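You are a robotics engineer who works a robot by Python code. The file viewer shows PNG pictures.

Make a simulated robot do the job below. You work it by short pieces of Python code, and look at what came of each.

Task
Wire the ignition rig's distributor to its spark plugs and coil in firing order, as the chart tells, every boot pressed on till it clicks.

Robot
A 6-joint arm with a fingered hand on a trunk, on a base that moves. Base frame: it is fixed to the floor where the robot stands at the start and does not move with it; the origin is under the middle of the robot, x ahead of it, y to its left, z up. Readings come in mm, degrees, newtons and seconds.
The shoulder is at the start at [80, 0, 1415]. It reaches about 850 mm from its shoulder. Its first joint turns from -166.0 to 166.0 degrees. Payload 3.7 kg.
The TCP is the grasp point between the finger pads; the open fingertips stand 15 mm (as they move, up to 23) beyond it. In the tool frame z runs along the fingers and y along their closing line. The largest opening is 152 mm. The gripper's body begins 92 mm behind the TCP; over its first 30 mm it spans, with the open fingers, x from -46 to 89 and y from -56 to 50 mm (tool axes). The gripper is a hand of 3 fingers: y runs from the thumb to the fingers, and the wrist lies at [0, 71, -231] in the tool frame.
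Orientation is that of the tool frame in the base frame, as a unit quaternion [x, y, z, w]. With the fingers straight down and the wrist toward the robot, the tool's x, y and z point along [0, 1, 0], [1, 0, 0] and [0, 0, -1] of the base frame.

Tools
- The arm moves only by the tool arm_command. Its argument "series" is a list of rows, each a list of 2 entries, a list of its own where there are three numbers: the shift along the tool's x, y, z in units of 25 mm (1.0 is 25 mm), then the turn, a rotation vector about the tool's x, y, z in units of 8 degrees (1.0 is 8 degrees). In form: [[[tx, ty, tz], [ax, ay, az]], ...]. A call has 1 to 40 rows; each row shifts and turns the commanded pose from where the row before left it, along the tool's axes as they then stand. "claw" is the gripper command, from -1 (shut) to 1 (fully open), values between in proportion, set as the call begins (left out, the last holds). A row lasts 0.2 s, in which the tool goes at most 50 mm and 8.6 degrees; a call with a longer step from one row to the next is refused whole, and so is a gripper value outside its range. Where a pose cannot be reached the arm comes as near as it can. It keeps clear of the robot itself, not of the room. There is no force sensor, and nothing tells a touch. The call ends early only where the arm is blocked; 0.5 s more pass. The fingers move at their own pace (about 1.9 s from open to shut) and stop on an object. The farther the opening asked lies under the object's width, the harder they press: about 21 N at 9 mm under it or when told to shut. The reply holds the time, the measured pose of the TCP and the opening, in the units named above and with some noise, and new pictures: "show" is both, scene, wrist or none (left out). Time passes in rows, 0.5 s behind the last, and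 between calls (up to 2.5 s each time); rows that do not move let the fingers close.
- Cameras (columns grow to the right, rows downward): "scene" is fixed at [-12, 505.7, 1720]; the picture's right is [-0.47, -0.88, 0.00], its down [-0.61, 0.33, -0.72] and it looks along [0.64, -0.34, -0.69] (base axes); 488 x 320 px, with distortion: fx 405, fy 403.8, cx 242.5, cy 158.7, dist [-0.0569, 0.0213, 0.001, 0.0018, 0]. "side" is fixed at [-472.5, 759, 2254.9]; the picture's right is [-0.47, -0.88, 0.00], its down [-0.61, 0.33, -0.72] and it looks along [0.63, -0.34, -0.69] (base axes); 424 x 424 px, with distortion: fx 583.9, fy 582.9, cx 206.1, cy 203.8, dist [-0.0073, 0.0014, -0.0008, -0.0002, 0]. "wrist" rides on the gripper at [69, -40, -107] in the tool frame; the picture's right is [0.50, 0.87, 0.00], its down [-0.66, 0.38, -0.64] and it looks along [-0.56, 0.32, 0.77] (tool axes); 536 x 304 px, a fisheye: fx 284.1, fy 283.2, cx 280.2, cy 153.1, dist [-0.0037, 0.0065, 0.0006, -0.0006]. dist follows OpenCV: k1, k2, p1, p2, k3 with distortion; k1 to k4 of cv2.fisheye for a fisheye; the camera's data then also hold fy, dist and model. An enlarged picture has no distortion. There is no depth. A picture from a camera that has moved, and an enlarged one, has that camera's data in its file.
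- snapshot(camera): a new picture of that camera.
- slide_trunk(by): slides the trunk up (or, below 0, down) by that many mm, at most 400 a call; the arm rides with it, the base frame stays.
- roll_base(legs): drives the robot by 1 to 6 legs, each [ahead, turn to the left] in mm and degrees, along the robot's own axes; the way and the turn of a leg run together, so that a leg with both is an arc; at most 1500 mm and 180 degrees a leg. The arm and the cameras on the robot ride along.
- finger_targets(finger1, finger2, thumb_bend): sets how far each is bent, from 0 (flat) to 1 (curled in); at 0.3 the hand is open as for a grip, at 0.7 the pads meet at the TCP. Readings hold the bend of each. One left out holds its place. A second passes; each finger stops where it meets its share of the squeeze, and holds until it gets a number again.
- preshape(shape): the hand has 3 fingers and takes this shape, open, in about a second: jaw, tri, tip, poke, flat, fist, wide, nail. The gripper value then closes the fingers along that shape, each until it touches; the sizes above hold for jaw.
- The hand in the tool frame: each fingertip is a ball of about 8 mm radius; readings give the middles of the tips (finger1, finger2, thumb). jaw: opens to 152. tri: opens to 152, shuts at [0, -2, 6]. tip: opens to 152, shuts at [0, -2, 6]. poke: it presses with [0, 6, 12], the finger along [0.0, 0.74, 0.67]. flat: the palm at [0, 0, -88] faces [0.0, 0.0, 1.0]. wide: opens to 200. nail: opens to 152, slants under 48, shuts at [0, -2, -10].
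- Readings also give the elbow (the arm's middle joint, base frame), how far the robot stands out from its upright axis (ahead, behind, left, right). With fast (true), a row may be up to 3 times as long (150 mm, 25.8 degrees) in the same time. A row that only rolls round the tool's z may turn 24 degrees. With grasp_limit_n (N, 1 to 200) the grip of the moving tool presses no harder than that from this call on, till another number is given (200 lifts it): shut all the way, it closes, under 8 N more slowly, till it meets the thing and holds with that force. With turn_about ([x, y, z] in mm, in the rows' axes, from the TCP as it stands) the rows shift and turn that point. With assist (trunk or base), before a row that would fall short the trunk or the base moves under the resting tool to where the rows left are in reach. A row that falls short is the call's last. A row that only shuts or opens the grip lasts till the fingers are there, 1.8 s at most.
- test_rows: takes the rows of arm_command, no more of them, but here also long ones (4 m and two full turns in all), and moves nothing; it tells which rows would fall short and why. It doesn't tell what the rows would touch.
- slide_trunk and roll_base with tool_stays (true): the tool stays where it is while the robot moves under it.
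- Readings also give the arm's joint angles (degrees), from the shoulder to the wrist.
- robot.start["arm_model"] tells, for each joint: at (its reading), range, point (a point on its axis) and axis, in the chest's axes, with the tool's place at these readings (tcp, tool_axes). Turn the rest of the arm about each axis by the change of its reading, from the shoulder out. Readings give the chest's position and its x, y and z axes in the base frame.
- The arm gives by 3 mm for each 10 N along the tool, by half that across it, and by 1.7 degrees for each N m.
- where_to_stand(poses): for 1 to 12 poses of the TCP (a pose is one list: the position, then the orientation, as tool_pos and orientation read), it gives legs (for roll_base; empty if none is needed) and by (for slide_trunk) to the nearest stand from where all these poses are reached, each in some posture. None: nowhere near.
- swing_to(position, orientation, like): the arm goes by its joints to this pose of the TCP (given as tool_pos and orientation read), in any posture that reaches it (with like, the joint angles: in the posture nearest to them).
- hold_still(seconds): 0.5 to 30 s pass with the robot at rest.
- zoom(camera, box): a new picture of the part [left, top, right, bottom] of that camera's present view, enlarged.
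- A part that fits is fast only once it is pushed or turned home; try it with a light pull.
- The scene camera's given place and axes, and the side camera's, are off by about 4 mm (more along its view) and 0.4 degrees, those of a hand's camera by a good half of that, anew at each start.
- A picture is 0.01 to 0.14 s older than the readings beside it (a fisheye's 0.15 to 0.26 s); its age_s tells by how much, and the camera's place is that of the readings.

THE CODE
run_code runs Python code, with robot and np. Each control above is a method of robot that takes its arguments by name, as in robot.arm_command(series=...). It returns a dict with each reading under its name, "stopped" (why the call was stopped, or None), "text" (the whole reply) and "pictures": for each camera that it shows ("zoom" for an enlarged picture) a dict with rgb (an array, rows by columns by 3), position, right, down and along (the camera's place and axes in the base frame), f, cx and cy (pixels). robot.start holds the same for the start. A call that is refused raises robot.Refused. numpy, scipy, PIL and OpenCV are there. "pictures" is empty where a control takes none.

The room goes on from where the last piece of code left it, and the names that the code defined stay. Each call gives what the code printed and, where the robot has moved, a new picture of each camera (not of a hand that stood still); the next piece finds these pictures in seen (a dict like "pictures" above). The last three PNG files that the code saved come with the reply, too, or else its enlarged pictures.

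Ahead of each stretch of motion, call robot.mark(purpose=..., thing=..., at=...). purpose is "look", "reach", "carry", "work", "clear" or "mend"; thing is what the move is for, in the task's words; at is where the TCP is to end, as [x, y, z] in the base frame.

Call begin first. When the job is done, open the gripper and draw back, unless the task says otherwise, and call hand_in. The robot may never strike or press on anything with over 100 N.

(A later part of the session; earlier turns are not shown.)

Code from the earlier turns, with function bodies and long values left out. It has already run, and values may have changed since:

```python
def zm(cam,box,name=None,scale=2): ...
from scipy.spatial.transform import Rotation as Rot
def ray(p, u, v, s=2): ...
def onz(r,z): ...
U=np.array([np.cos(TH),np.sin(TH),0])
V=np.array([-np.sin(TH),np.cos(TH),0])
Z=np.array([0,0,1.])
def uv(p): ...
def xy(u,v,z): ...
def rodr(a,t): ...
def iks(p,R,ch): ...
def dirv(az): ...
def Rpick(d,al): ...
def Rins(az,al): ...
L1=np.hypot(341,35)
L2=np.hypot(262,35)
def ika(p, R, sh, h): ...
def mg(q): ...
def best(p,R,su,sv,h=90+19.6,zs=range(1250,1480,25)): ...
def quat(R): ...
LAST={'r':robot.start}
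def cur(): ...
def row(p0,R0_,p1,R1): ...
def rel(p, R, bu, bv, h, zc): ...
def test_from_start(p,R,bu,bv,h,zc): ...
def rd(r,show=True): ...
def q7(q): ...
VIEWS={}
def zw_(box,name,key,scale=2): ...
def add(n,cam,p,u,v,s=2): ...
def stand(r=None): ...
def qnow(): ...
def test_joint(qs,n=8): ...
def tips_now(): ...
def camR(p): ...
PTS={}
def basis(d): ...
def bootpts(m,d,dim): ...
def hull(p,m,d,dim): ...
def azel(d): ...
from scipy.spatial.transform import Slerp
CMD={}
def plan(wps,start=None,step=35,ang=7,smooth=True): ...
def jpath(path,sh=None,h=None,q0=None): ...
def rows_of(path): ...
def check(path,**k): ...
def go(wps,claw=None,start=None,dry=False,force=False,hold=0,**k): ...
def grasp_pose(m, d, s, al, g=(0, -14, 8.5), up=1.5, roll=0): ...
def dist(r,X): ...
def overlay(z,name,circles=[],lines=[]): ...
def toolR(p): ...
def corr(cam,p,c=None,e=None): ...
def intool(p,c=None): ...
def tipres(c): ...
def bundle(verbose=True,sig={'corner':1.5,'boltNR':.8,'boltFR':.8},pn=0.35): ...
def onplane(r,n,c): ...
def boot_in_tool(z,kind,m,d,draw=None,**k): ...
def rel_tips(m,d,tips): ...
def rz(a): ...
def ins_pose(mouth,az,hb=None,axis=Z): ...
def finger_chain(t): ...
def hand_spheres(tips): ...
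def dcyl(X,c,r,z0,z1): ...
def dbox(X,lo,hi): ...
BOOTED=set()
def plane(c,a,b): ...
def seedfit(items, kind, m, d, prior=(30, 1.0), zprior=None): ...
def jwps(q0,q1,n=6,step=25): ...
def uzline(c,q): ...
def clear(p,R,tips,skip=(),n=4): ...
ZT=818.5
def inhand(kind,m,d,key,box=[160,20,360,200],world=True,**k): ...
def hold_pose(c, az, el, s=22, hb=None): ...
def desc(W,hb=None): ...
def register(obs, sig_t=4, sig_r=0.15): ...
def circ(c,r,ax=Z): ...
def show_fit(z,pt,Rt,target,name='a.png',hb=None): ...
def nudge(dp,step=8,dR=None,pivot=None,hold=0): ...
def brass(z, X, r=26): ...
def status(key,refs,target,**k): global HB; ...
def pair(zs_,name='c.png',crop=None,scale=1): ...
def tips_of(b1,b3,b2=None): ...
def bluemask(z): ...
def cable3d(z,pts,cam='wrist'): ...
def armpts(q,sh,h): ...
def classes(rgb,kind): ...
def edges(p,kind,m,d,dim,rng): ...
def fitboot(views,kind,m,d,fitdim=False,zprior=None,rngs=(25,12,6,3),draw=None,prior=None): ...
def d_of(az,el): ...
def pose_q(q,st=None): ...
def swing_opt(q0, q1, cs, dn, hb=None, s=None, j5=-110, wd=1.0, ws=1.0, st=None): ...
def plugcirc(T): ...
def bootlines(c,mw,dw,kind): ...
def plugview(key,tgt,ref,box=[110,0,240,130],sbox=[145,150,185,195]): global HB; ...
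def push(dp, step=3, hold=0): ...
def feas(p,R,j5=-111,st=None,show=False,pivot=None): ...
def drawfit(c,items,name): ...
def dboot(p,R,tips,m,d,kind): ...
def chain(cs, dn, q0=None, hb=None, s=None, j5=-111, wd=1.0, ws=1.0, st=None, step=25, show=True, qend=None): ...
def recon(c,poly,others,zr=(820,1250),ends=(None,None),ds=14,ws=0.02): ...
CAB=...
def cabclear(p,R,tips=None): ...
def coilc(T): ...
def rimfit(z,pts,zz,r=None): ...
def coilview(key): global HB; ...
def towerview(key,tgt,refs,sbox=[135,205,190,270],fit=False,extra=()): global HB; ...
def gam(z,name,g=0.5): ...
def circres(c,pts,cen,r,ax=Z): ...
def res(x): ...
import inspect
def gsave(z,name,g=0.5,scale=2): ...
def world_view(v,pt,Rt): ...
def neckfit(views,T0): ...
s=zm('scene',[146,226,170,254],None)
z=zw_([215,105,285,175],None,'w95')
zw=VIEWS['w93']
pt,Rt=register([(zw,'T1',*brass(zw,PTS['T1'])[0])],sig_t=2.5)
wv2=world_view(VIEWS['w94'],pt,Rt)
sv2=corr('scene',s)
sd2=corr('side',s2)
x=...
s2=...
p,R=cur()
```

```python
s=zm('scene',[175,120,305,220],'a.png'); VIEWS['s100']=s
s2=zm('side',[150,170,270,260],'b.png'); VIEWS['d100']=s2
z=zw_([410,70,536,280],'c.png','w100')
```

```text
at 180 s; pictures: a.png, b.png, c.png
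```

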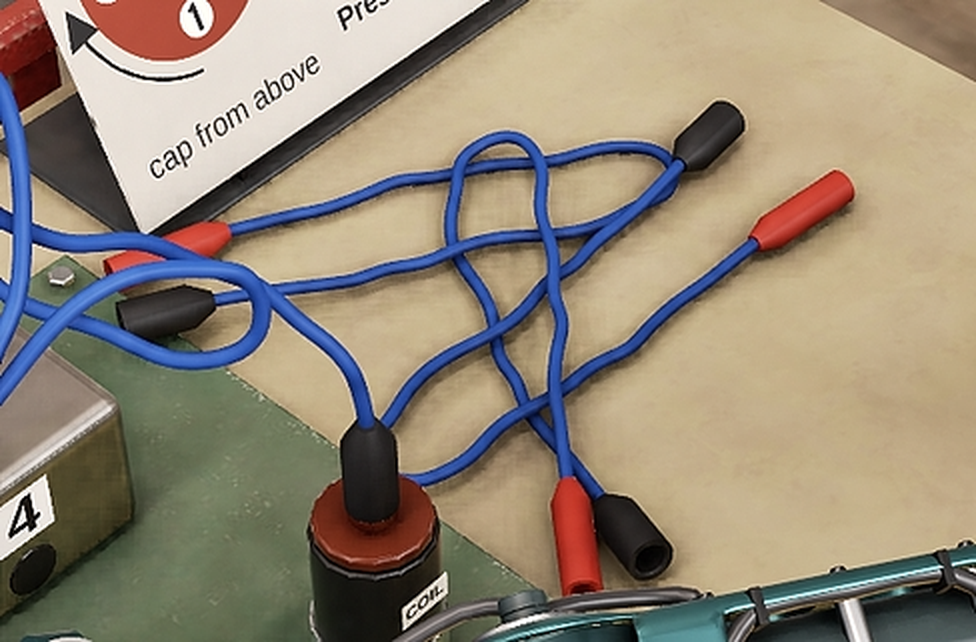

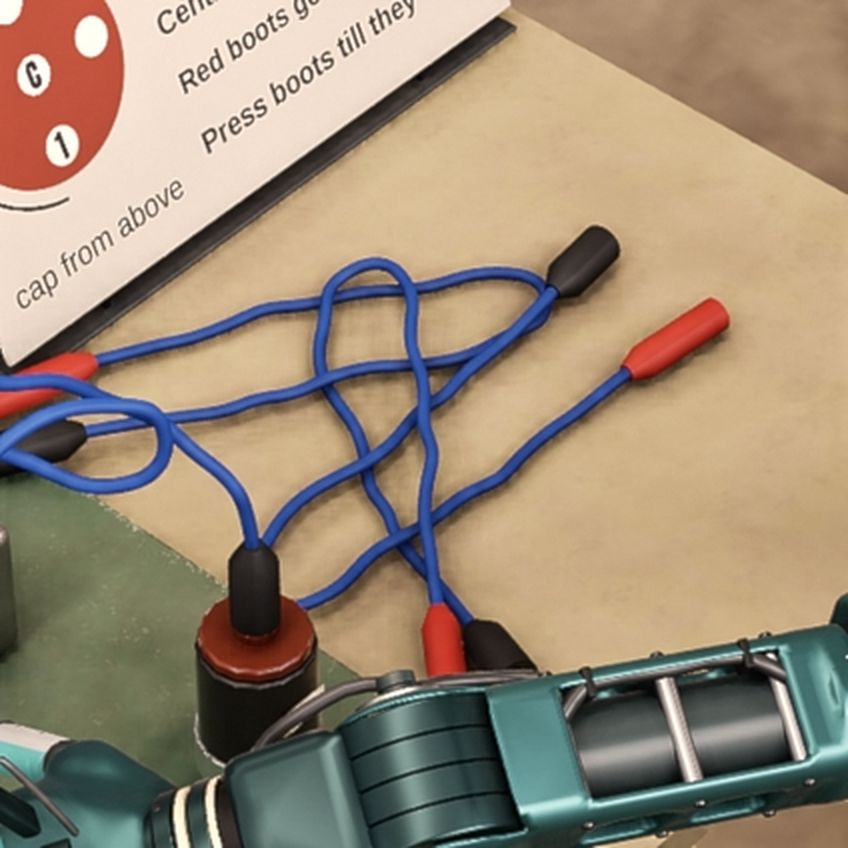

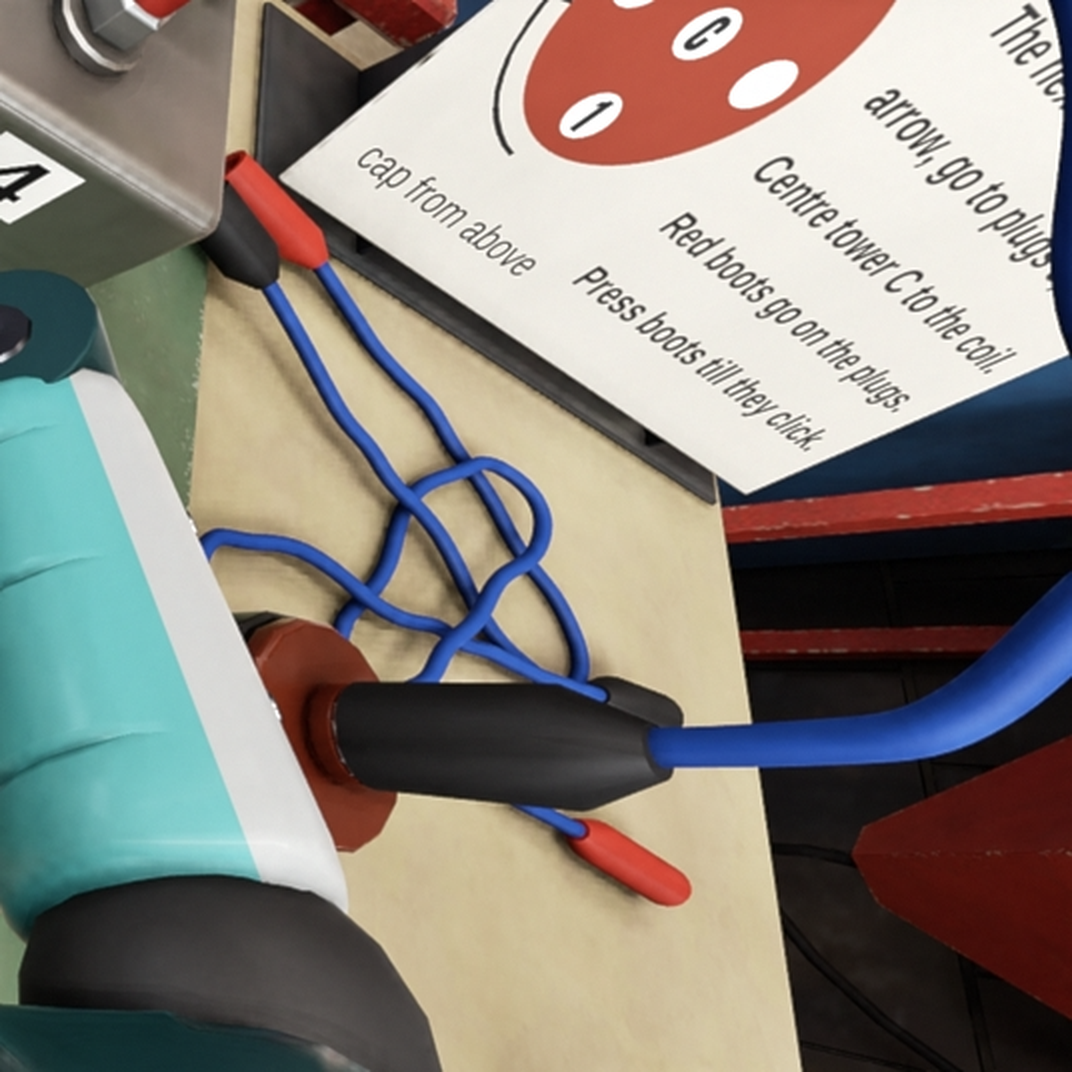

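```python
robot.mark(purpose='clear',thing='centre tower boot',at=cur()[0].tolist())
rd(robot.finger_targets(finger1=0.62,finger2=0.62,thumb_bend=0.55))
s=zm('scene',[120,115,250,255],'a.png'); VIEWS['s101']=s
s2=zm('side',[100,165,220,285],'b.png'); VIEWS['d101']=s2
z=zw_([200,0,536,304],'c.png','w101')
```

```text
t 180.8 stop None pos [545.7, 416.6, 960.2] uv [653.83 209.41 960.2 ] q [29.3, -6.6, 0.0, 105.9, -26.4, -34.9, 141.3] bend [0.62, 0.62, 0.55] tips [[19.6, 12.2, 7.4], [-20.2, 11.0, 6.3], [0.2, -36.5, 6.0]] w 38.5 chest [385.8, -57.8, 1413.5] base [383.8, -56.4, 111.6]
at 181 s; pictures: scene, wrist, side, a.png, b.png, c.png
```

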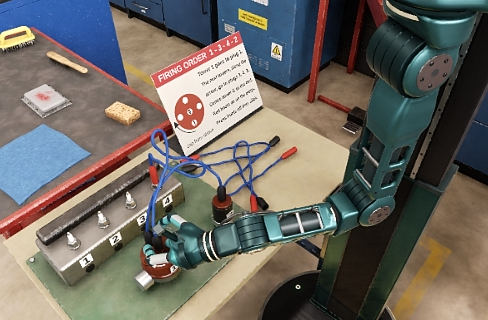

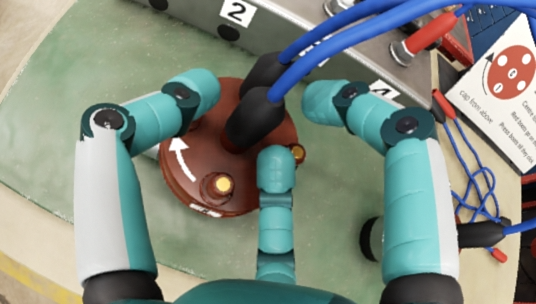

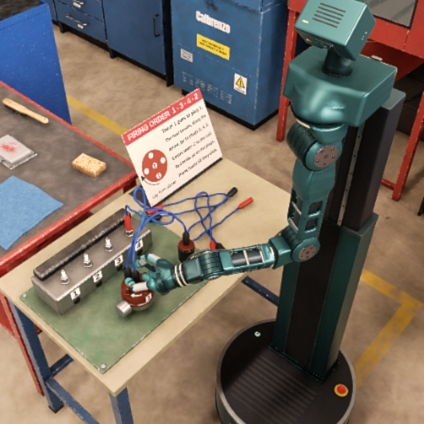

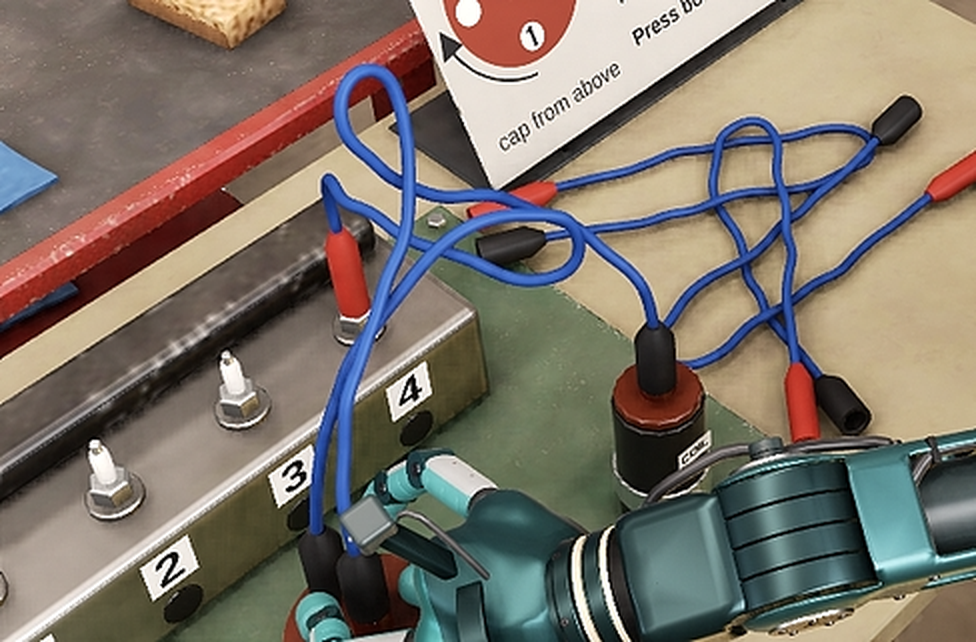

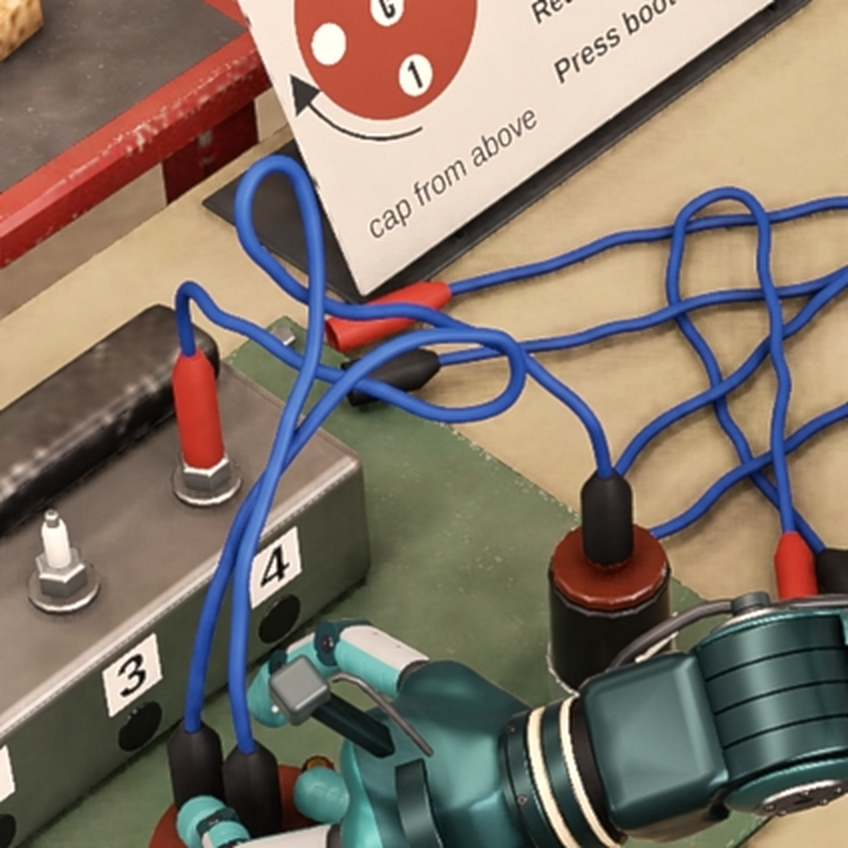

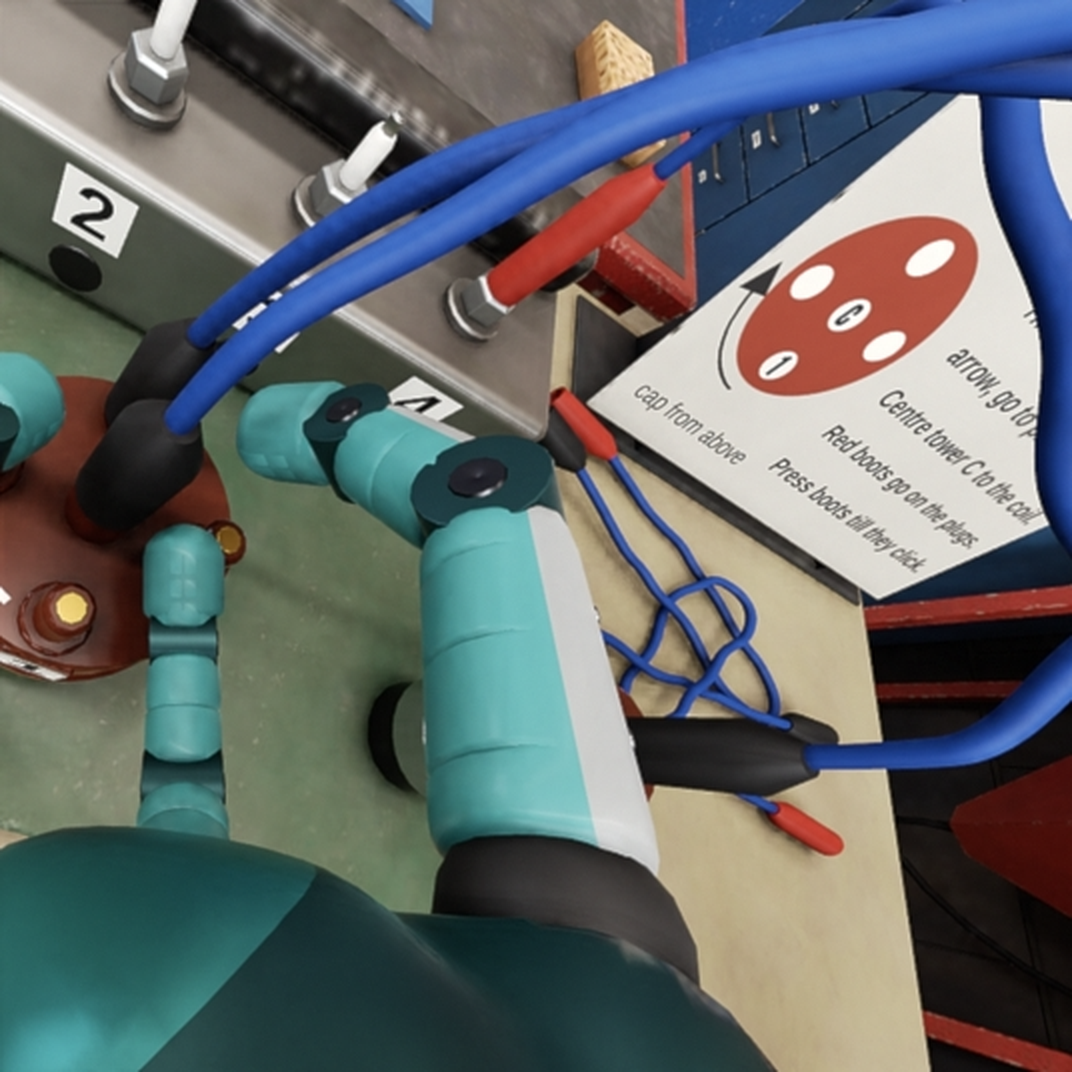

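```python
sc=corr('scene',VIEWS['s101']); sd=corr('side',VIEWS['d101'])
zfull=zw_([0,0,536,304],None,'w102')
pb=[(352,552),(345,500),(344,440),(348,385),(366,335),(392,275),(407,225),(409,165),(402,110),(388,80),(368,71),(349,82),(341,112),(352,145),(380,170),(415,191),(455,195),(495,197),(535,210),(585,236),(620,260),(644,287),(654,325)]
pe=[(317,533),(320,480),(327,425),(343,375),(375,325),(410,275),(445,243),(490,222),(530,215),(565,221),(579,242),(573,268),(545,280),(505,277),(460,260),(420,243),(385,222),(345,200),(329,180),(331,205),(335,230)]
CAB['b']=recon(sc,pb,[(sd,1.0),(VIEWS['w101'],1.0)],ends=(976,986))
CAB['e']=recon(sc,pe,[(sd,1.0),(VIEWS['w101'],1.0)],ends=(961,991))
print(uv(CAB['b'])[::3].round(0)); print(uv(CAB['e'])[::3].round(0))
overlay(sd,'a.png',[],[CAB['b'],CAB['e']])
s=zm('scene',[238,185,282,220],'b.png'); VIEWS['s102']=s
```

```text
length 611
length 532
[[ 664.  220.  976.]
 [ 672.  213.  996.]
 [ 679.  205. 1014.]
 [ 686.  196. 1032.]
 [ 693.  185. 1048.]
 [ 701.  169. 1056.]
 [ 710.  151. 1063.]
 [ 725.  128. 1062.]
 [ 746.  104. 1058.]
 [ 771.   81. 1056.]
 [ 799.   59. 1054.]
 [ 831.   39. 1052.]
 [ 857.   33. 1056.]
 [ 857.   54. 1056.]
 [ 824.   78. 1062.]
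 [ 793.   86. 1064.]
 [ 773.   80. 1056.]
 [ 758.   67. 1050.]
 [ 743.   51. 1046.]
 [ 726.   39. 1040.]
 [ 705.   31. 1034.]
 [ 682.   27. 1031.]
 [ 668.   20. 1015.]
 [ 657.   18.  992.]]
[[ 696.  220.  962.]
 [ 697.  212.  988.]
 [ 704.  201. 1004.]
 [ 707.  189. 1022.]
 [ 707.  177. 1041.]
 [ 706.  161. 1054.]
 [ 709.  143. 1062.]
 [ 719.  119. 1060.]
 [ 726.   92. 1054.]
 [ 727.   67. 1048.]
 [ 722.   44. 1040.]
 [ 708.   29. 1032.]
 [ 693.   39. 1024.]
 [ 685.   67. 1036.]
 [ 694.   87. 1048.]
 [ 712.   96. 1054.]
 [ 735.  102. 1054.]
 [ 760.  105. 1054.]
 [ 806.   96. 1034.]
 [ 844.   85. 1010.]
 [ 834.   93.  992.]]
at 181 s; pictures: a.png, b.png
```

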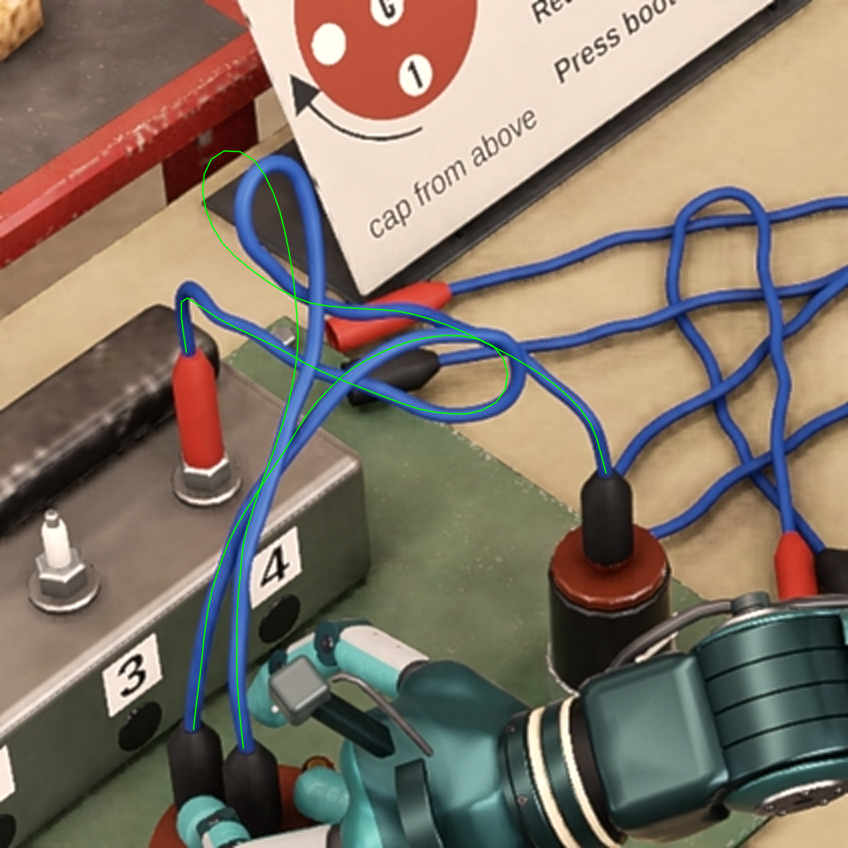

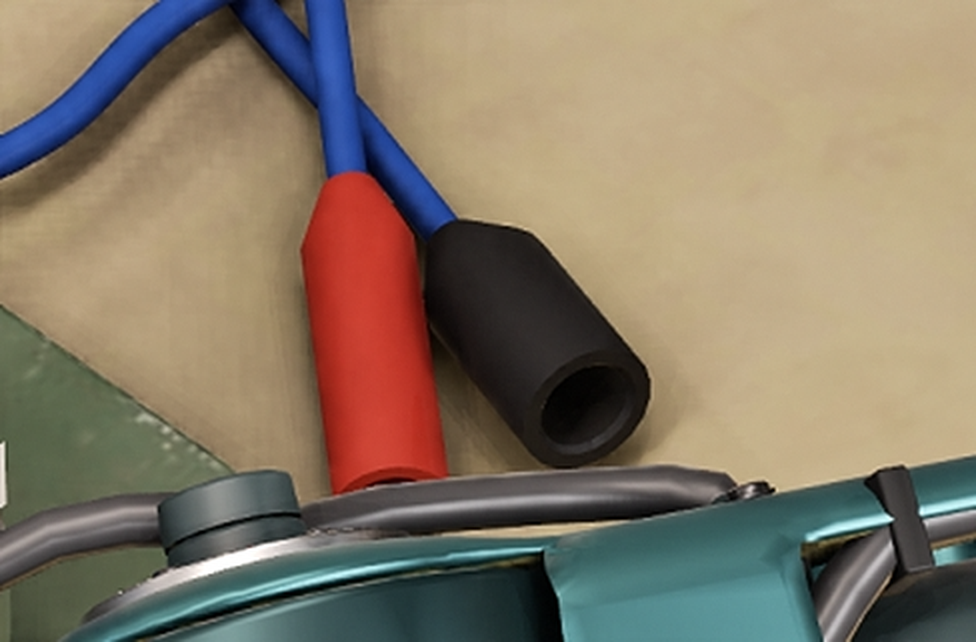

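```python
CAB['b']=recon(sc,pb,[(sd,1.0)],ends=(976,986),ws=0.006)
CAB['e']=recon(sc,pe,[(sd,1.0)],ends=(961,991),ws=0.006)
print(uv(CAB['b'])[::3].round(0).tolist()); print(uv(CAB['e'])[::3].round(0).tolist())
overlay(sd,'a.png',[],[CAB['b'],CAB['e']])
c=corr('scene',VIEWS['s102'])
def P_(c,a,b,z): return uv(onz(ray(c,a,b),z))
print('red neck',P_(c,347,185,ZT+11),'mouth',P_(c,392,522,ZT+9.15))
print('blk neck',P_(c,445,238,ZT+11.25),'mouth',P_(c,589,410,ZT+11.25))
print('board edge',P_(c,0,303,ZT+6),P_(c,232,470,ZT+6))
c=corr('scene',VIEWS['s100'])
pd=[(567,476),(560,430),(554,385),(559,325),(553,270),(543,215),(541,165),(528,141),(503,136),(470,152),(453,200),(452,245),(470,275),(490,305),(498,350),(520,395),(555,442),(600,497)]
print([P_(c,a,b,ZT+8).round(0)[:2].tolist() for a,b in pd])
print('c_red',P_(c,757,240,ZT+9),P_(c,843,184,ZT+9),'c_blk',P_(c,682,163,ZT+14),P_(c,732,115,ZT+11))
print('a_red',P_(c,230,231,ZT+9),P_(c,108,272,ZT+9),'a_blk',P_(c,214,298,ZT+14),P_(c,122,316,ZT+17))
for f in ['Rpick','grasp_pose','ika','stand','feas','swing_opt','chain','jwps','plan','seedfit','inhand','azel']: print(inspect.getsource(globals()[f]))
```

```text
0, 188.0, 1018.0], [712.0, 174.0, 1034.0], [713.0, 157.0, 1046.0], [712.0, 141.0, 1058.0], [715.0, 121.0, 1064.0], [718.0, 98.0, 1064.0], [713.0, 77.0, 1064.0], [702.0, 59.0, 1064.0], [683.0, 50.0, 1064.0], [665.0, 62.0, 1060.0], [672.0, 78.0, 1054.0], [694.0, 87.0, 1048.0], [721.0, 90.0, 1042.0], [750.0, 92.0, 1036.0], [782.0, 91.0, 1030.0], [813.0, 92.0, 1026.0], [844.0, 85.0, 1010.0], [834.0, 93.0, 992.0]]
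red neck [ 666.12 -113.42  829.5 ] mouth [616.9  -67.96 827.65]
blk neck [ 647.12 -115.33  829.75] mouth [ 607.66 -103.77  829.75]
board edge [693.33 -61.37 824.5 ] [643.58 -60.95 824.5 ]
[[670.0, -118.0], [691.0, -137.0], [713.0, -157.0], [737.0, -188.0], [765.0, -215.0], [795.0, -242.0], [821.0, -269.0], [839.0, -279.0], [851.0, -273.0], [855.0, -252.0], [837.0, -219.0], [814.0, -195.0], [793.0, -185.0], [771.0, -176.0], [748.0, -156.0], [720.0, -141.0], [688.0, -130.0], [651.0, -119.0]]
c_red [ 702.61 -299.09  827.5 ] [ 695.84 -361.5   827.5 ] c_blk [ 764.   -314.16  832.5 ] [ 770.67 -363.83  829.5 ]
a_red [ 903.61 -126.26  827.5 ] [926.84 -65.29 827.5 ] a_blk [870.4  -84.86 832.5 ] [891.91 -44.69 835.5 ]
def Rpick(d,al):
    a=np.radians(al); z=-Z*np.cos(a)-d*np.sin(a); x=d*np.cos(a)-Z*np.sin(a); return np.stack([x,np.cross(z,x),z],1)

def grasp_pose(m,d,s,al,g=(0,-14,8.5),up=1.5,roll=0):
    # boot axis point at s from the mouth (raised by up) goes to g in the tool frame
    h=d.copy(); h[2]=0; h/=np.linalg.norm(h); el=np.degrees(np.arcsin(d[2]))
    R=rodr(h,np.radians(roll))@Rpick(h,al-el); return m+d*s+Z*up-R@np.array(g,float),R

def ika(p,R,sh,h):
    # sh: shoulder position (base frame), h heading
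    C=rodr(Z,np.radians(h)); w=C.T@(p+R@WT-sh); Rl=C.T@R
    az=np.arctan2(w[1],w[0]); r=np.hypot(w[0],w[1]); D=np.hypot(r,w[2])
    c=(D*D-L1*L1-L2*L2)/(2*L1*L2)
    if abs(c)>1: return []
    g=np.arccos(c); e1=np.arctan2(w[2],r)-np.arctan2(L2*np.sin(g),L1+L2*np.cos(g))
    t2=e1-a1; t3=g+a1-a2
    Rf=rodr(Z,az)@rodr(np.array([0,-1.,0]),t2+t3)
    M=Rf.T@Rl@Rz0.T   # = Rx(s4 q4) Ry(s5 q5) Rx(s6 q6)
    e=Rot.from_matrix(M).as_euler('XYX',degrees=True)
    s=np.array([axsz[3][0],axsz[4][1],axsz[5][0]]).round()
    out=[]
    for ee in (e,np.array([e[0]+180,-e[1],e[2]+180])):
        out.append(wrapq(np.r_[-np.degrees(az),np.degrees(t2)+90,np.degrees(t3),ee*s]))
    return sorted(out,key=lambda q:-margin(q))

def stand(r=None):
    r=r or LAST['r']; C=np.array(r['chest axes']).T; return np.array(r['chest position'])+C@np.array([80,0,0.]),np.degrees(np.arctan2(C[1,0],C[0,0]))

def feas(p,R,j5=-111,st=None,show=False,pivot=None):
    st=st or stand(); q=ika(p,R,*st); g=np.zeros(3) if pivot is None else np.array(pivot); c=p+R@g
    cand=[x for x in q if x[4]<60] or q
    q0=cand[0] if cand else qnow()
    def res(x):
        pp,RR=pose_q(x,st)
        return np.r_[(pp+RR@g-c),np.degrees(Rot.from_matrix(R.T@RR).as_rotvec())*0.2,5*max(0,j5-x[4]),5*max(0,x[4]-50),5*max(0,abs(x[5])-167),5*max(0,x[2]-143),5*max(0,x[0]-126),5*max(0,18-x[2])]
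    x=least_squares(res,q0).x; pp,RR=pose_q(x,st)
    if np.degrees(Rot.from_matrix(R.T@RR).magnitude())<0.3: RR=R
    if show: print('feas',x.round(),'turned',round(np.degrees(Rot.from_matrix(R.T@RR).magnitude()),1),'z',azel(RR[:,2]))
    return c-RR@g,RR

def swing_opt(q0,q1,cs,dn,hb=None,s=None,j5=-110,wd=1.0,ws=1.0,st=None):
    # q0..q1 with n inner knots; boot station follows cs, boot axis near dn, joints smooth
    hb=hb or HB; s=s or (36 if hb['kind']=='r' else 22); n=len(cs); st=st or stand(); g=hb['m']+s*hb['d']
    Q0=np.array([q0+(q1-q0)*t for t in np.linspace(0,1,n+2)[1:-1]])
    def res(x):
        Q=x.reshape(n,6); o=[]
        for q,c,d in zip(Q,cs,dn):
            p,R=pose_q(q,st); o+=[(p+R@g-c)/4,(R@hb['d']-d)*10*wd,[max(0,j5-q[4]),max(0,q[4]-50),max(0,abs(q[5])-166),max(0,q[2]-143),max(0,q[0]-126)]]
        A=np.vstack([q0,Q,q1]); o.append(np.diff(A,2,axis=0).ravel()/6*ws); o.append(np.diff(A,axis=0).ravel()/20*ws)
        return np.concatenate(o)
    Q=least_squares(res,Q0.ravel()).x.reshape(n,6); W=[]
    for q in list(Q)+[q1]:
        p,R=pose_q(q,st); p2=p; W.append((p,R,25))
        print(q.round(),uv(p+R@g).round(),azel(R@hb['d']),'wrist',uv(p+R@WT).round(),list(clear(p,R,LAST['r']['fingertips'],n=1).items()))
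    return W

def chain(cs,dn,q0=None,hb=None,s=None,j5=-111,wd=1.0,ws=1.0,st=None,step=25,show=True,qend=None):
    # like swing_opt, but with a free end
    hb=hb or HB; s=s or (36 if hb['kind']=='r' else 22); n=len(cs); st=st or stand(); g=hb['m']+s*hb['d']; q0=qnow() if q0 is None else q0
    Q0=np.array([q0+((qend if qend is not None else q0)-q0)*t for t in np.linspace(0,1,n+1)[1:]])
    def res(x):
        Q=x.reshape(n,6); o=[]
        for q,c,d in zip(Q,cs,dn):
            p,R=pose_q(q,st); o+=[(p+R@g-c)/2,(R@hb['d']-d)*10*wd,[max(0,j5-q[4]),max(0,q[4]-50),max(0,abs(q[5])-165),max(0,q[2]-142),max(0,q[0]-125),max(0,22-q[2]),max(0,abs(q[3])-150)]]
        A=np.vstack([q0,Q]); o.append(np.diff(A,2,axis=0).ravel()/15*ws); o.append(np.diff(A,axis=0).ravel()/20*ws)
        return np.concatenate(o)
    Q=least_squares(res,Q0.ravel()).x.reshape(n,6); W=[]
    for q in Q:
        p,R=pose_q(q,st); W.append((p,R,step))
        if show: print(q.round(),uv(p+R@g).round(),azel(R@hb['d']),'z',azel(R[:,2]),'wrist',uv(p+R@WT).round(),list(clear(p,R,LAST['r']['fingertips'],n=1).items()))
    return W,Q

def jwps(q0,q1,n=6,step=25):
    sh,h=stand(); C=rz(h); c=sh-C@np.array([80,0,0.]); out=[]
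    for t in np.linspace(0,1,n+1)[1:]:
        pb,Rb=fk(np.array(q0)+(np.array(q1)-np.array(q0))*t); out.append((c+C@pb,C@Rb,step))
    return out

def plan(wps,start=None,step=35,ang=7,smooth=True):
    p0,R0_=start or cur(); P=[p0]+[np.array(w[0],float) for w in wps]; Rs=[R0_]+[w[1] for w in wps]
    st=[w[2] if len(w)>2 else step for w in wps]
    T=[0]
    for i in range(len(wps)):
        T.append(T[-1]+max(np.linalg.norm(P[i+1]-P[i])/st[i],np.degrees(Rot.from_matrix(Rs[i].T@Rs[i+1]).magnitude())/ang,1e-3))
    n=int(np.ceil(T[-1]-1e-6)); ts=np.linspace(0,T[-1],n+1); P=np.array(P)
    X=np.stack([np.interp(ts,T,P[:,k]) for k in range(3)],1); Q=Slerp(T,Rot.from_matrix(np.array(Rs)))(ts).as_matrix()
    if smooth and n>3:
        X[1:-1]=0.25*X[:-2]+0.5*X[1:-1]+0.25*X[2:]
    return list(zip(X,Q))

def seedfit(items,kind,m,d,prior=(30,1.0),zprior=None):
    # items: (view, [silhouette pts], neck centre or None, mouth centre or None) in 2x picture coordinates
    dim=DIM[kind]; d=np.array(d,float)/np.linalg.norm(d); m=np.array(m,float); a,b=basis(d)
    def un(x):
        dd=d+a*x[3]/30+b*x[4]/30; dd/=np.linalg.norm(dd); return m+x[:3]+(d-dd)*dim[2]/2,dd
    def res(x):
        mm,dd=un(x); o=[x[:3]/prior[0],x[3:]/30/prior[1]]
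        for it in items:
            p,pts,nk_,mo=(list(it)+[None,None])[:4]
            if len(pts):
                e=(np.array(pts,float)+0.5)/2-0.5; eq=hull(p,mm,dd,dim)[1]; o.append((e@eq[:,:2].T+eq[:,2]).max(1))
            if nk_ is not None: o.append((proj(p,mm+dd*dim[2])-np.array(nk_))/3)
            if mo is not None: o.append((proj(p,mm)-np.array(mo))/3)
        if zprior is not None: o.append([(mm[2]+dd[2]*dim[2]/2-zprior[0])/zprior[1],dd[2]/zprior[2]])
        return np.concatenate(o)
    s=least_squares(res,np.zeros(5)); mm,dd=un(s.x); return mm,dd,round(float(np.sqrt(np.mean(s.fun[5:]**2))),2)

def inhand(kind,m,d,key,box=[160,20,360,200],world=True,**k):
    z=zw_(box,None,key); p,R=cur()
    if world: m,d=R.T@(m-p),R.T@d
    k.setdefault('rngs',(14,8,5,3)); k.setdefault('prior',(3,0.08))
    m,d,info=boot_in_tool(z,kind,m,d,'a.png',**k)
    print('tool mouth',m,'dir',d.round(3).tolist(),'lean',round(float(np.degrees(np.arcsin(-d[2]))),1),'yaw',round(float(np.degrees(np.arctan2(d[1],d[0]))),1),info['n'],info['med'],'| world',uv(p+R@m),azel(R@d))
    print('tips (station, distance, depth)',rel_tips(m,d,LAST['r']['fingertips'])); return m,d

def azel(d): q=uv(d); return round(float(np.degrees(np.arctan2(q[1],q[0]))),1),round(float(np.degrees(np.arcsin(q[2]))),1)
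at 181 s; pictures: a.png
```

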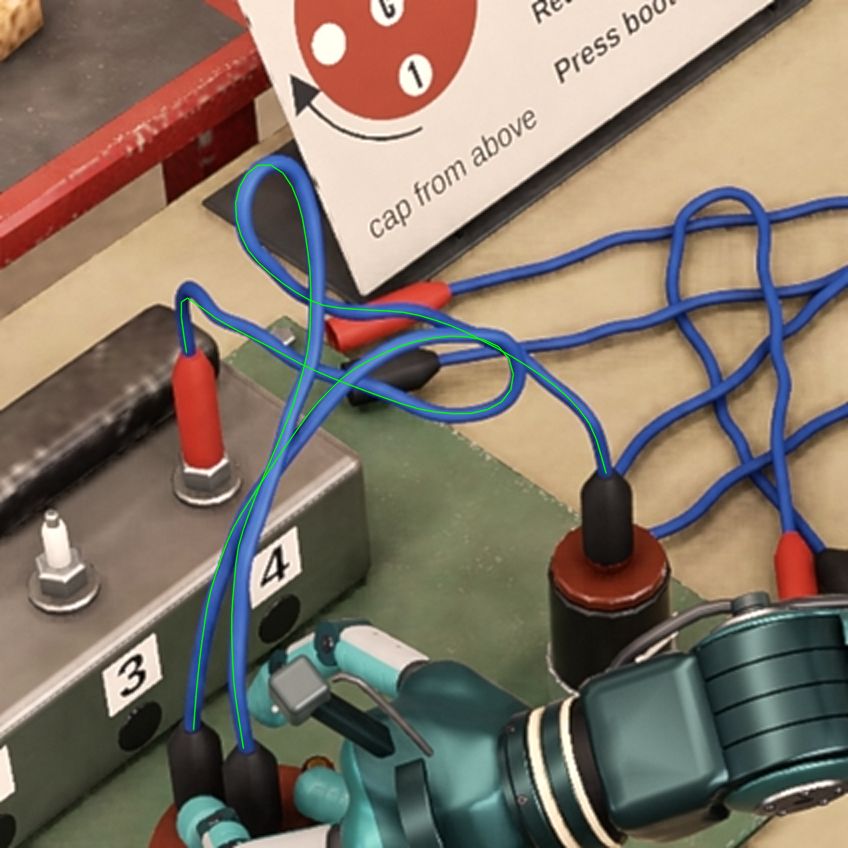

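```python
print(uv(CAB['b'])[::4].round(0).tolist())
sh,h=stand(); print(uv(sh),h,L1,L2,qnow())
HR={'m':np.array([0,-14,10.])-32*np.array([np.cos(np.radians(20)),0,-np.sin(np.radians(20))]),'d':np.array([np.cos(np.radians(20)),0,-np.sin(np.radians(20))]),'kind':'r'}
def pose_nd(c,psi,rho,hb,s):
    # hand points to azimuth psi; boot rolled by rho about that direction (0 neck up, 90 neck to the right, 180 neck down)
    hdir=dirv(psi); ax=rodr(hdir,np.radians(rho))@Z
    d=hb['d']; g=np.array([0,0,1.])-d*d[2]; g/=np.linalg.norm(g)
    R=np.stack([ax,hdir,np.cross(ax,hdir)],1)@np.stack([d,g,np.cross(d,g)],1).T
    return np.array(c)-R@(hb['m']+d*s),R
print(azel(rodr(dirv(0),np.radians(90))@Z))
m_=xy(616.9,-68,ZT+9.15); d_=dirv(-42.7)
p,R=grasp_pose(m_,d_,32,20,(0,-14,10.5),0); print('pick',[q.round() for q in ika(p,R,sh,h)])
def stv(v,dz=0): return (xy(341,v,1413+dz),h)
for psi in (110,80,50,20,-10,-40,-70):
    p,R=pose_nd(xy(830,-240,1300),psi,180,HR,32); print('down',psi,[q.round() for q in ika(p,R,sh,h)])
for c,psi,rho in [((580,370,1350),-40,180),((580,370,1350),-70,180),((650,370,1280),-70,150),((700,370,1200),-80,120),((750,370,1130),-80,90),((790,360,1100),-80,45),((810,300,1060),-70,0),((832,177,1010),-65,0),((832,177,959),-65,0)]:
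    p,R=pose_nd(xy(*c),psi,rho,HR,32); print(c,psi,rho,[q.round() for q in ika(p,R,*stv(243))])
```

```text
[[664.0, 220.0, 976.0], [682.0, 207.0, 992.0], [696.0, 193.0, 1010.0], [704.0, 179.0, 1034.0], [706.0, 162.0, 1056.0], [710.0, 142.0, 1074.0], [718.0, 122.0, 1090.0], [731.0, 106.0, 1108.0], [749.0, 92.0, 1124.0], [765.0, 92.0, 1142.0], [758.0, 117.0, 1144.0], [742.0, 123.0, 1126.0], [730.0, 108.0, 1102.0], [725.0, 81.0, 1080.0], [714.0, 56.0, 1064.0], [701.0, 35.0, 1040.0], [685.0, 18.0, 1016.0], [665.0, 14.0, 994.0]]
[ 341.23 -103.92 1413.52] 111.623723980238 342.79148180781857 264.3274484422683 [ 29.3  -6.6 105.9 -26.4 -34.9 141.3]
(-90.0, 0.0)
pick [array([111.,   4.,  89.,  44., -91., 123.]), array([ 111.,    4.,   89., -136.,   91.,  -57.])]
down 110 []
down 80 [array([ 135.,   39.,   69.,  102.,  -77., -151.]), array([135.,  39.,  69., -78.,  77.,  29.])]
down 50 [array([ 134.,   18.,  106.,   81.,  -49., -135.]), array([134.,  18., 106., -99.,  49.,  45.])]
down 20 [array([120.,   4., 126.,  15., -26., -89.]), array([ 120.,    4.,  126., -165.,   26.,   91.])]
down -10 [array([ 95.,   4., 126., -74., -49., -27.]), array([ 95.,   4., 126., 106.,  49., 153.])]
down -40 [array([  81.,   18.,  106., -104.,  -84.,  -20.]), array([ 81.,  18., 106.,  76.,  84., 160.])]
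down -70 [array([  80.,   39.,   69., -117., -116.,  -16.]), array([ 80.,  39.,  69.,  63., 116., 164.])]
(580, 370, 1350) -40 180 [array([  22.,   20.,  116., -150., -114.,  -56.]), array([ 22.,  20., 116.,  30., 114., 124.])]
(580, 370, 1350) -70 180 [array([  35.,   32.,   95., -166., -127.,  -65.]), array([ 35.,  32.,  95.,  14., 127., 115.])]
(650, 370, 1280) -70 150 [array([  39.,   25.,   82., -154., -123.,  -73.]), array([ 39.,  25.,  82.,  26., 123., 107.])]
(700, 370, 1200) -80 120 [array([  42.,   28.,   61., -144., -124.,  -85.]), array([ 42.,  28.,  61.,  36., 124.,  95.])]
(750, 370, 1130) -80 90 [array([  43.,   28.,   51., -129., -112.,  -94.]), array([ 43.,  28.,  51.,  51., 112.,  86.])]
(790, 360, 1100) -80 45 [array([  45.,   24.,   70., -105.,  -85., -136.]), array([45., 24., 70., 75., 85., 44.])]
(810, 300, 1060) -70 0 [array([ 54.,  17.,  90., -67., -73., 169.]), array([ 54.,  17.,  90., 113.,  73., -11.])]
(832, 177, 1010) -65 0 [array([ 74.,   6.,  95., -58., -48., 163.]), array([ 74.,   6.,  95., 122.,  48., -17.])]
(832, 177, 959) -65 0 [array([ 74.,   6.,  83., 112.,  43.,  -3.]), array([ 74.,   6.,  83., -68., -43., 177.])]
at 181 s; pictures: none, as the robot has not moved
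```

```python
def hbk(kind,lean,s,gz=10):
    d=np.array([np.cos(np.radians(lean)),0,-np.sin(np.radians(lean))]); return {'m':np.array([0,-14 if kind=='r' else -15.5,gz])-s*d,'d':d,'kind':kind}
tp=tips_of(0.68,0.67)
print([ (j['range']) for j in robot.start['arm_model']['joints']] if 'joints' in robot.start['arm_model'] else robot.start['arm_model'])
for lean in (12,22,32):
  for psi in (-25,-35,-45,-65,-80):
    hb=hbk('r',lean,34); o=[]
    for dz in (-31,40):
        p,R=ins_pose(PTS['P3']+Z*dz,psi,hb); q=[x for x in ika(p,R,*stv(243,60)) if x[4]<0]
        o.append(q[0].round().tolist() if q else None)
    p,R=ins_pose(PTS['P3']-Z*31,psi,hb)
    print(lean,psi,o,clear(p,R,tp,skip=('P3',),n=2),cabclear(p,R,tp))
```

```text
{'at': [30.29, 72.6, 0.0, 8.42, -21.01, -115.17, -33.42], 'range': [[-164.0, 164.0], [-66.0, 124.0], [0.0, 0.0], [2.0, 147.0], [-164.0, 164.0], [-115.0, 55.0], [-172.0, 172.0]], 'point': [[79.9, 0.2, 98.3], [79.9, 0.2, 0.1], [164.3, -49.1, -30.6], [370.2, -169.4, -68.5], [436.9, -208.4, -116.2], [588.7, -297.1, -144.0], [543.9, -297.2, -197.8]], 'axis': [[0.0, -0.0001, -1.0], [-0.5044, -0.8635, 0.0001], [0.0, 0.0, 0.0], [-0.5044, -0.8635, 0.0001], [0.8529, -0.4983, -0.156], [-0.4226, -0.8343, 0.3542], [-0.6402, -0.0018, -0.7682]], 'slides': [False, False, False, False, False, False, False], 'tcp': [518.8, -297.5, -374.8], 'tool_axes': [[-0.0007, 1.0, -0.0018], [1.0, 0.0007, 0.0034], [0.0034, -0.0018, -1.0]]}
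12 -25 [[102.0, -4.0, 75.0, 108.0, -27.0, -17.0], [102.0, -8.0, 95.0, 75.0, -26.0, 20.0]] {'T4': -14.6, 'TC': -12.0} {'e': -40, 'b': -26}
12 -35 [[92.0, -3.0, 74.0, 151.0, -12.0, -54.0], [92.0, -8.0, 95.0, 43.0, -8.0, 55.0]] {'T4': -10.8, 'TC': -5.5} {'e': -18, 'b': -8}
12 -45 [[83.0, -0.0, 71.0, -128.0, -16.0, -131.0], [83.0, -4.0, 92.0, -64.0, -14.0, 163.0]] {'T4': 3.3, 'TC': 14.5} {'e': 4, 'b': 17}
12 -65 [[73.0, 13.0, 54.0, -102.0, -44.0, -148.0], [73.0, 7.0, 78.0, -82.0, -44.0, -175.0]] {'P2': 7.3, 'P3hex': 15.0} {'e': 48, 'b': 64}
12 -80 [None, [70.0, 19.0, 61.0, -85.0, -61.0, -166.0]] {'P1': 9.7, 'P2': 10.3} {'e': 67, 'b': 79}
22 -25 [[103.0, -5.0, 85.0, 73.0, -28.0, 25.0], [103.0, -7.0, 103.0, 51.0, -36.0, 51.0]] {'TC': 7.5, 'T4': 8.0} {'e': -31, 'b': -24}
22 -35 [[94.0, -5.0, 85.0, 51.0, -11.0, 52.0], [94.0, -7.0, 102.0, 21.0, -24.0, 83.0]] {'T4': 10.3, 'TC': 15.6} {'e': -12, 'b': -3}
22 -45 [[85.0, -2.0, 82.0, -53.0, -11.0, 160.0], [85.0, -4.0, 100.0, -22.0, -24.0, 128.0]] {'T4': 15.9, 'P3hex': 17.4} {'e': 9, 'b': 18}
22 -65 [[75.0, 9.0, 69.0, -79.0, -39.0, -166.0], [75.0, 6.0, 88.0, -61.0, -45.0, 170.0]] {'P3hex': 17.4, 'P2': 18.9} {'e': 50, 'b': 61}
22 -80 [[71.0, 22.0, 50.0, -82.0, -55.0, -154.0], [71.0, 17.0, 73.0, -71.0, -60.0, -175.0]] {'P3hex': 17.4, 'P2': 20.7} {'e': 67, 'b': 77}
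32 -25 [[104.0, -3.0, 92.0, 51.0, -38.0, 53.0], [104.0, -4.0, 107.0, 39.0, -49.0, 69.0]] {'P3hex': 19.7, 'T4': 30.0} {'e': -22, 'b': -17}
32 -35 [[96.0, -3.0, 92.0, 29.0, -26.0, 80.0], [96.0, -4.0, 107.0, 19.0, -40.0, 91.0]] {'P3hex': 19.7, 'T4': 25.3} {'e': -5, 'b': 2}
32 -45 [[88.0, -1.0, 90.0, -9.0, -23.0, 122.0], [88.0, -2.0, 105.0, -6.0, -38.0, 118.0]] {'P3hex': 19.7, 'T4': 27.8} {'e': 14, 'b': 21}
32 -65 [[78.0, 8.0, 79.0, -55.0, -39.0, 176.0], [78.0, 7.0, 95.0, -43.0, -49.0, 159.0]] {'P3hex': 19.7, 'P2': 29.7} {'e': 51, 'b': 60}
32 -80 [[74.0, 18.0, 65.0, -66.0, -53.0, -166.0], [74.0, 16.0, 83.0, -57.0, -61.0, 176.0]] {'P3hex': 19.7, 'block': 30.8} {'e': 67, 'b': 76}
at 181 s; pictures: none, as the robot has not moved
```

```python
p0,R0=cur()
def pathclear(path,tips=None,skip=(),every=1):
    tips=tips or LAST['r']['fingertips']; worst={}
    for i,(p,R) in enumerate(path[::every]):
        c=clear(p,R,tips,skip=skip,n=20); c.update({'cab_'+k:v for k,v in cabclear(p,R,tips).items()})
        for k,v in c.items():
            if k not in worst or v<worst[k][0]: worst[k]=(v,i*every)
    return sorted(worst.items(),key=lambda t:t[1][0])[:7]
pg,Rg=grasp_pose(m_,d_,-8,20,(0,-14,10.5),0)
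ph=pg+Z*55
w1=(p0-U*45+Z*25,R0,20)
def slerpR(Ra,Rb,t): return Slerp([0,1],Rot.from_matrix([Ra,Rb]))(t).as_matrix()
wps=[w1,(xy(575,150,1000),slerpR(R0,Rg,0.2)),(xy(565,50,990),slerpR(R0,Rg,0.5)),(xy(580,-40,950),slerpR(R0,Rg,0.85)),(ph,Rg,22)]
path=go(wps,dry=True); print(pathclear(path[1:]))
```

```text
rows 17 nan 0 min [ 20. -22. 106. -33. -98. 134.] max [108.  -2. 144.  44. -35. 153.] end [108.  -2. 108.  44. -98. 134.] maxstep 12.0
[('TC', (10.3, 0)), ('T1', (10.4, 0)), ('cab_b', (13, 0)), ('can', (15.5, 15)), ('coil', (17.2, 13)), ('T2', (22.1, 0)), ('cap', (26.5, 0))]
at 181 s; pictures: scene, wrist, side
```

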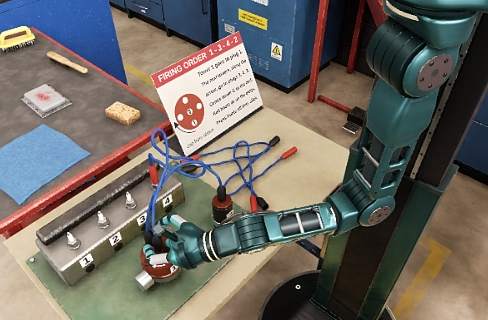

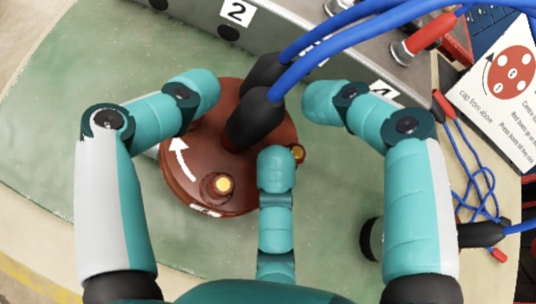

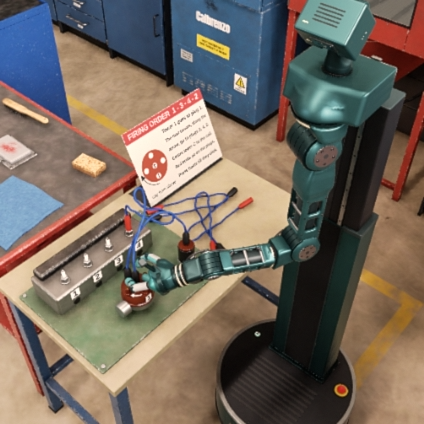

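```python
pg,Rg=grasp_pose(m_,d_,-4,20,(0,-14,10.5),0); ph=pg+Z*50
wps=[w1,(xy(578,150,990),slerpR(R0,Rg,0.2)),(xy(562,40,970),slerpR(R0,Rg,0.5)),(xy(578,-55,935),slerpR(R0,Rg,0.8)),(ph,Rg,22)]
path=go(wps,dry=True); print(pathclear(path[1:]))
for s_ in (-4,15,34):
    p,R=grasp_pose(m_,d_,s_,20,(0,-14,10.5),0); print(s_,clear(p,R,tips_of(0.688,0.47)))
if path and pathclear(path[1:])[0][1][0]>8:
    robot.mark(purpose='reach',thing='red boot of the next spark plug lead',at=ph.tolist())
    go(wps)
    z=zw_([140,30,400,230],'a.png','w103'); s=zm('scene',[225,175,285,225],'b.png'); VIEWS['s103']=s
```

```text
rows 16 nan 0 min [ 20. -25. 106. -34. -97. 128.] max [108.  -2. 141.  44. -35. 153.] end [108.  -2. 106.  44. -97. 133.] maxstep 14.0
[('TC', (10.2, 0)), ('T1', (10.3, 0)), ('cab_b', (13, 0)), ('can', (18.3, 14)), ('T2', (21.9, 0)), ('coil', (25.0, 13)), ('cap', (26.4, 0))]
-4 {'board': -1.1, 'table': 1.5, 'can': 19.1, 'coil': 36.8}
15 {'board': -1.1, 'table': 1.5, 'can': 33.1, 'coil': 50.8}
34 {'board': -0.1, 'table': 1.5, 'can': 47.6, 'coil': 65.3}
rows 16 nan 0 min [ 20. -25. 106. -34. -97. 128.] max [108.  -2. 141.  44. -35. 153.] end [108.  -2. 106.  44. -97. 133.] maxstep 14.0
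t 184.5 stop None pos [599.6, 128.4, 885.8] uv [607.93 -80.18 885.8 ] q [108.5, -1.5, 0.0, 105.9, 44.6, -97.6, 132.7] bend [0.62, 0.62, 0.55] tips [[19.6, 12.2, 7.4], [-20.0, 11.7, 6.3], [0.2, -36.5, 6.0]] w 37.9 chest [385.7, -57.5, 1413.5] base [383.8, -56.4, 111.6]
   err uv [0.82, -2.17, -1.72] rot(tool) [0.2, -0.27, -0.04]
at 184 s; pictures: scene, wrist, side, a.png, b.png
```

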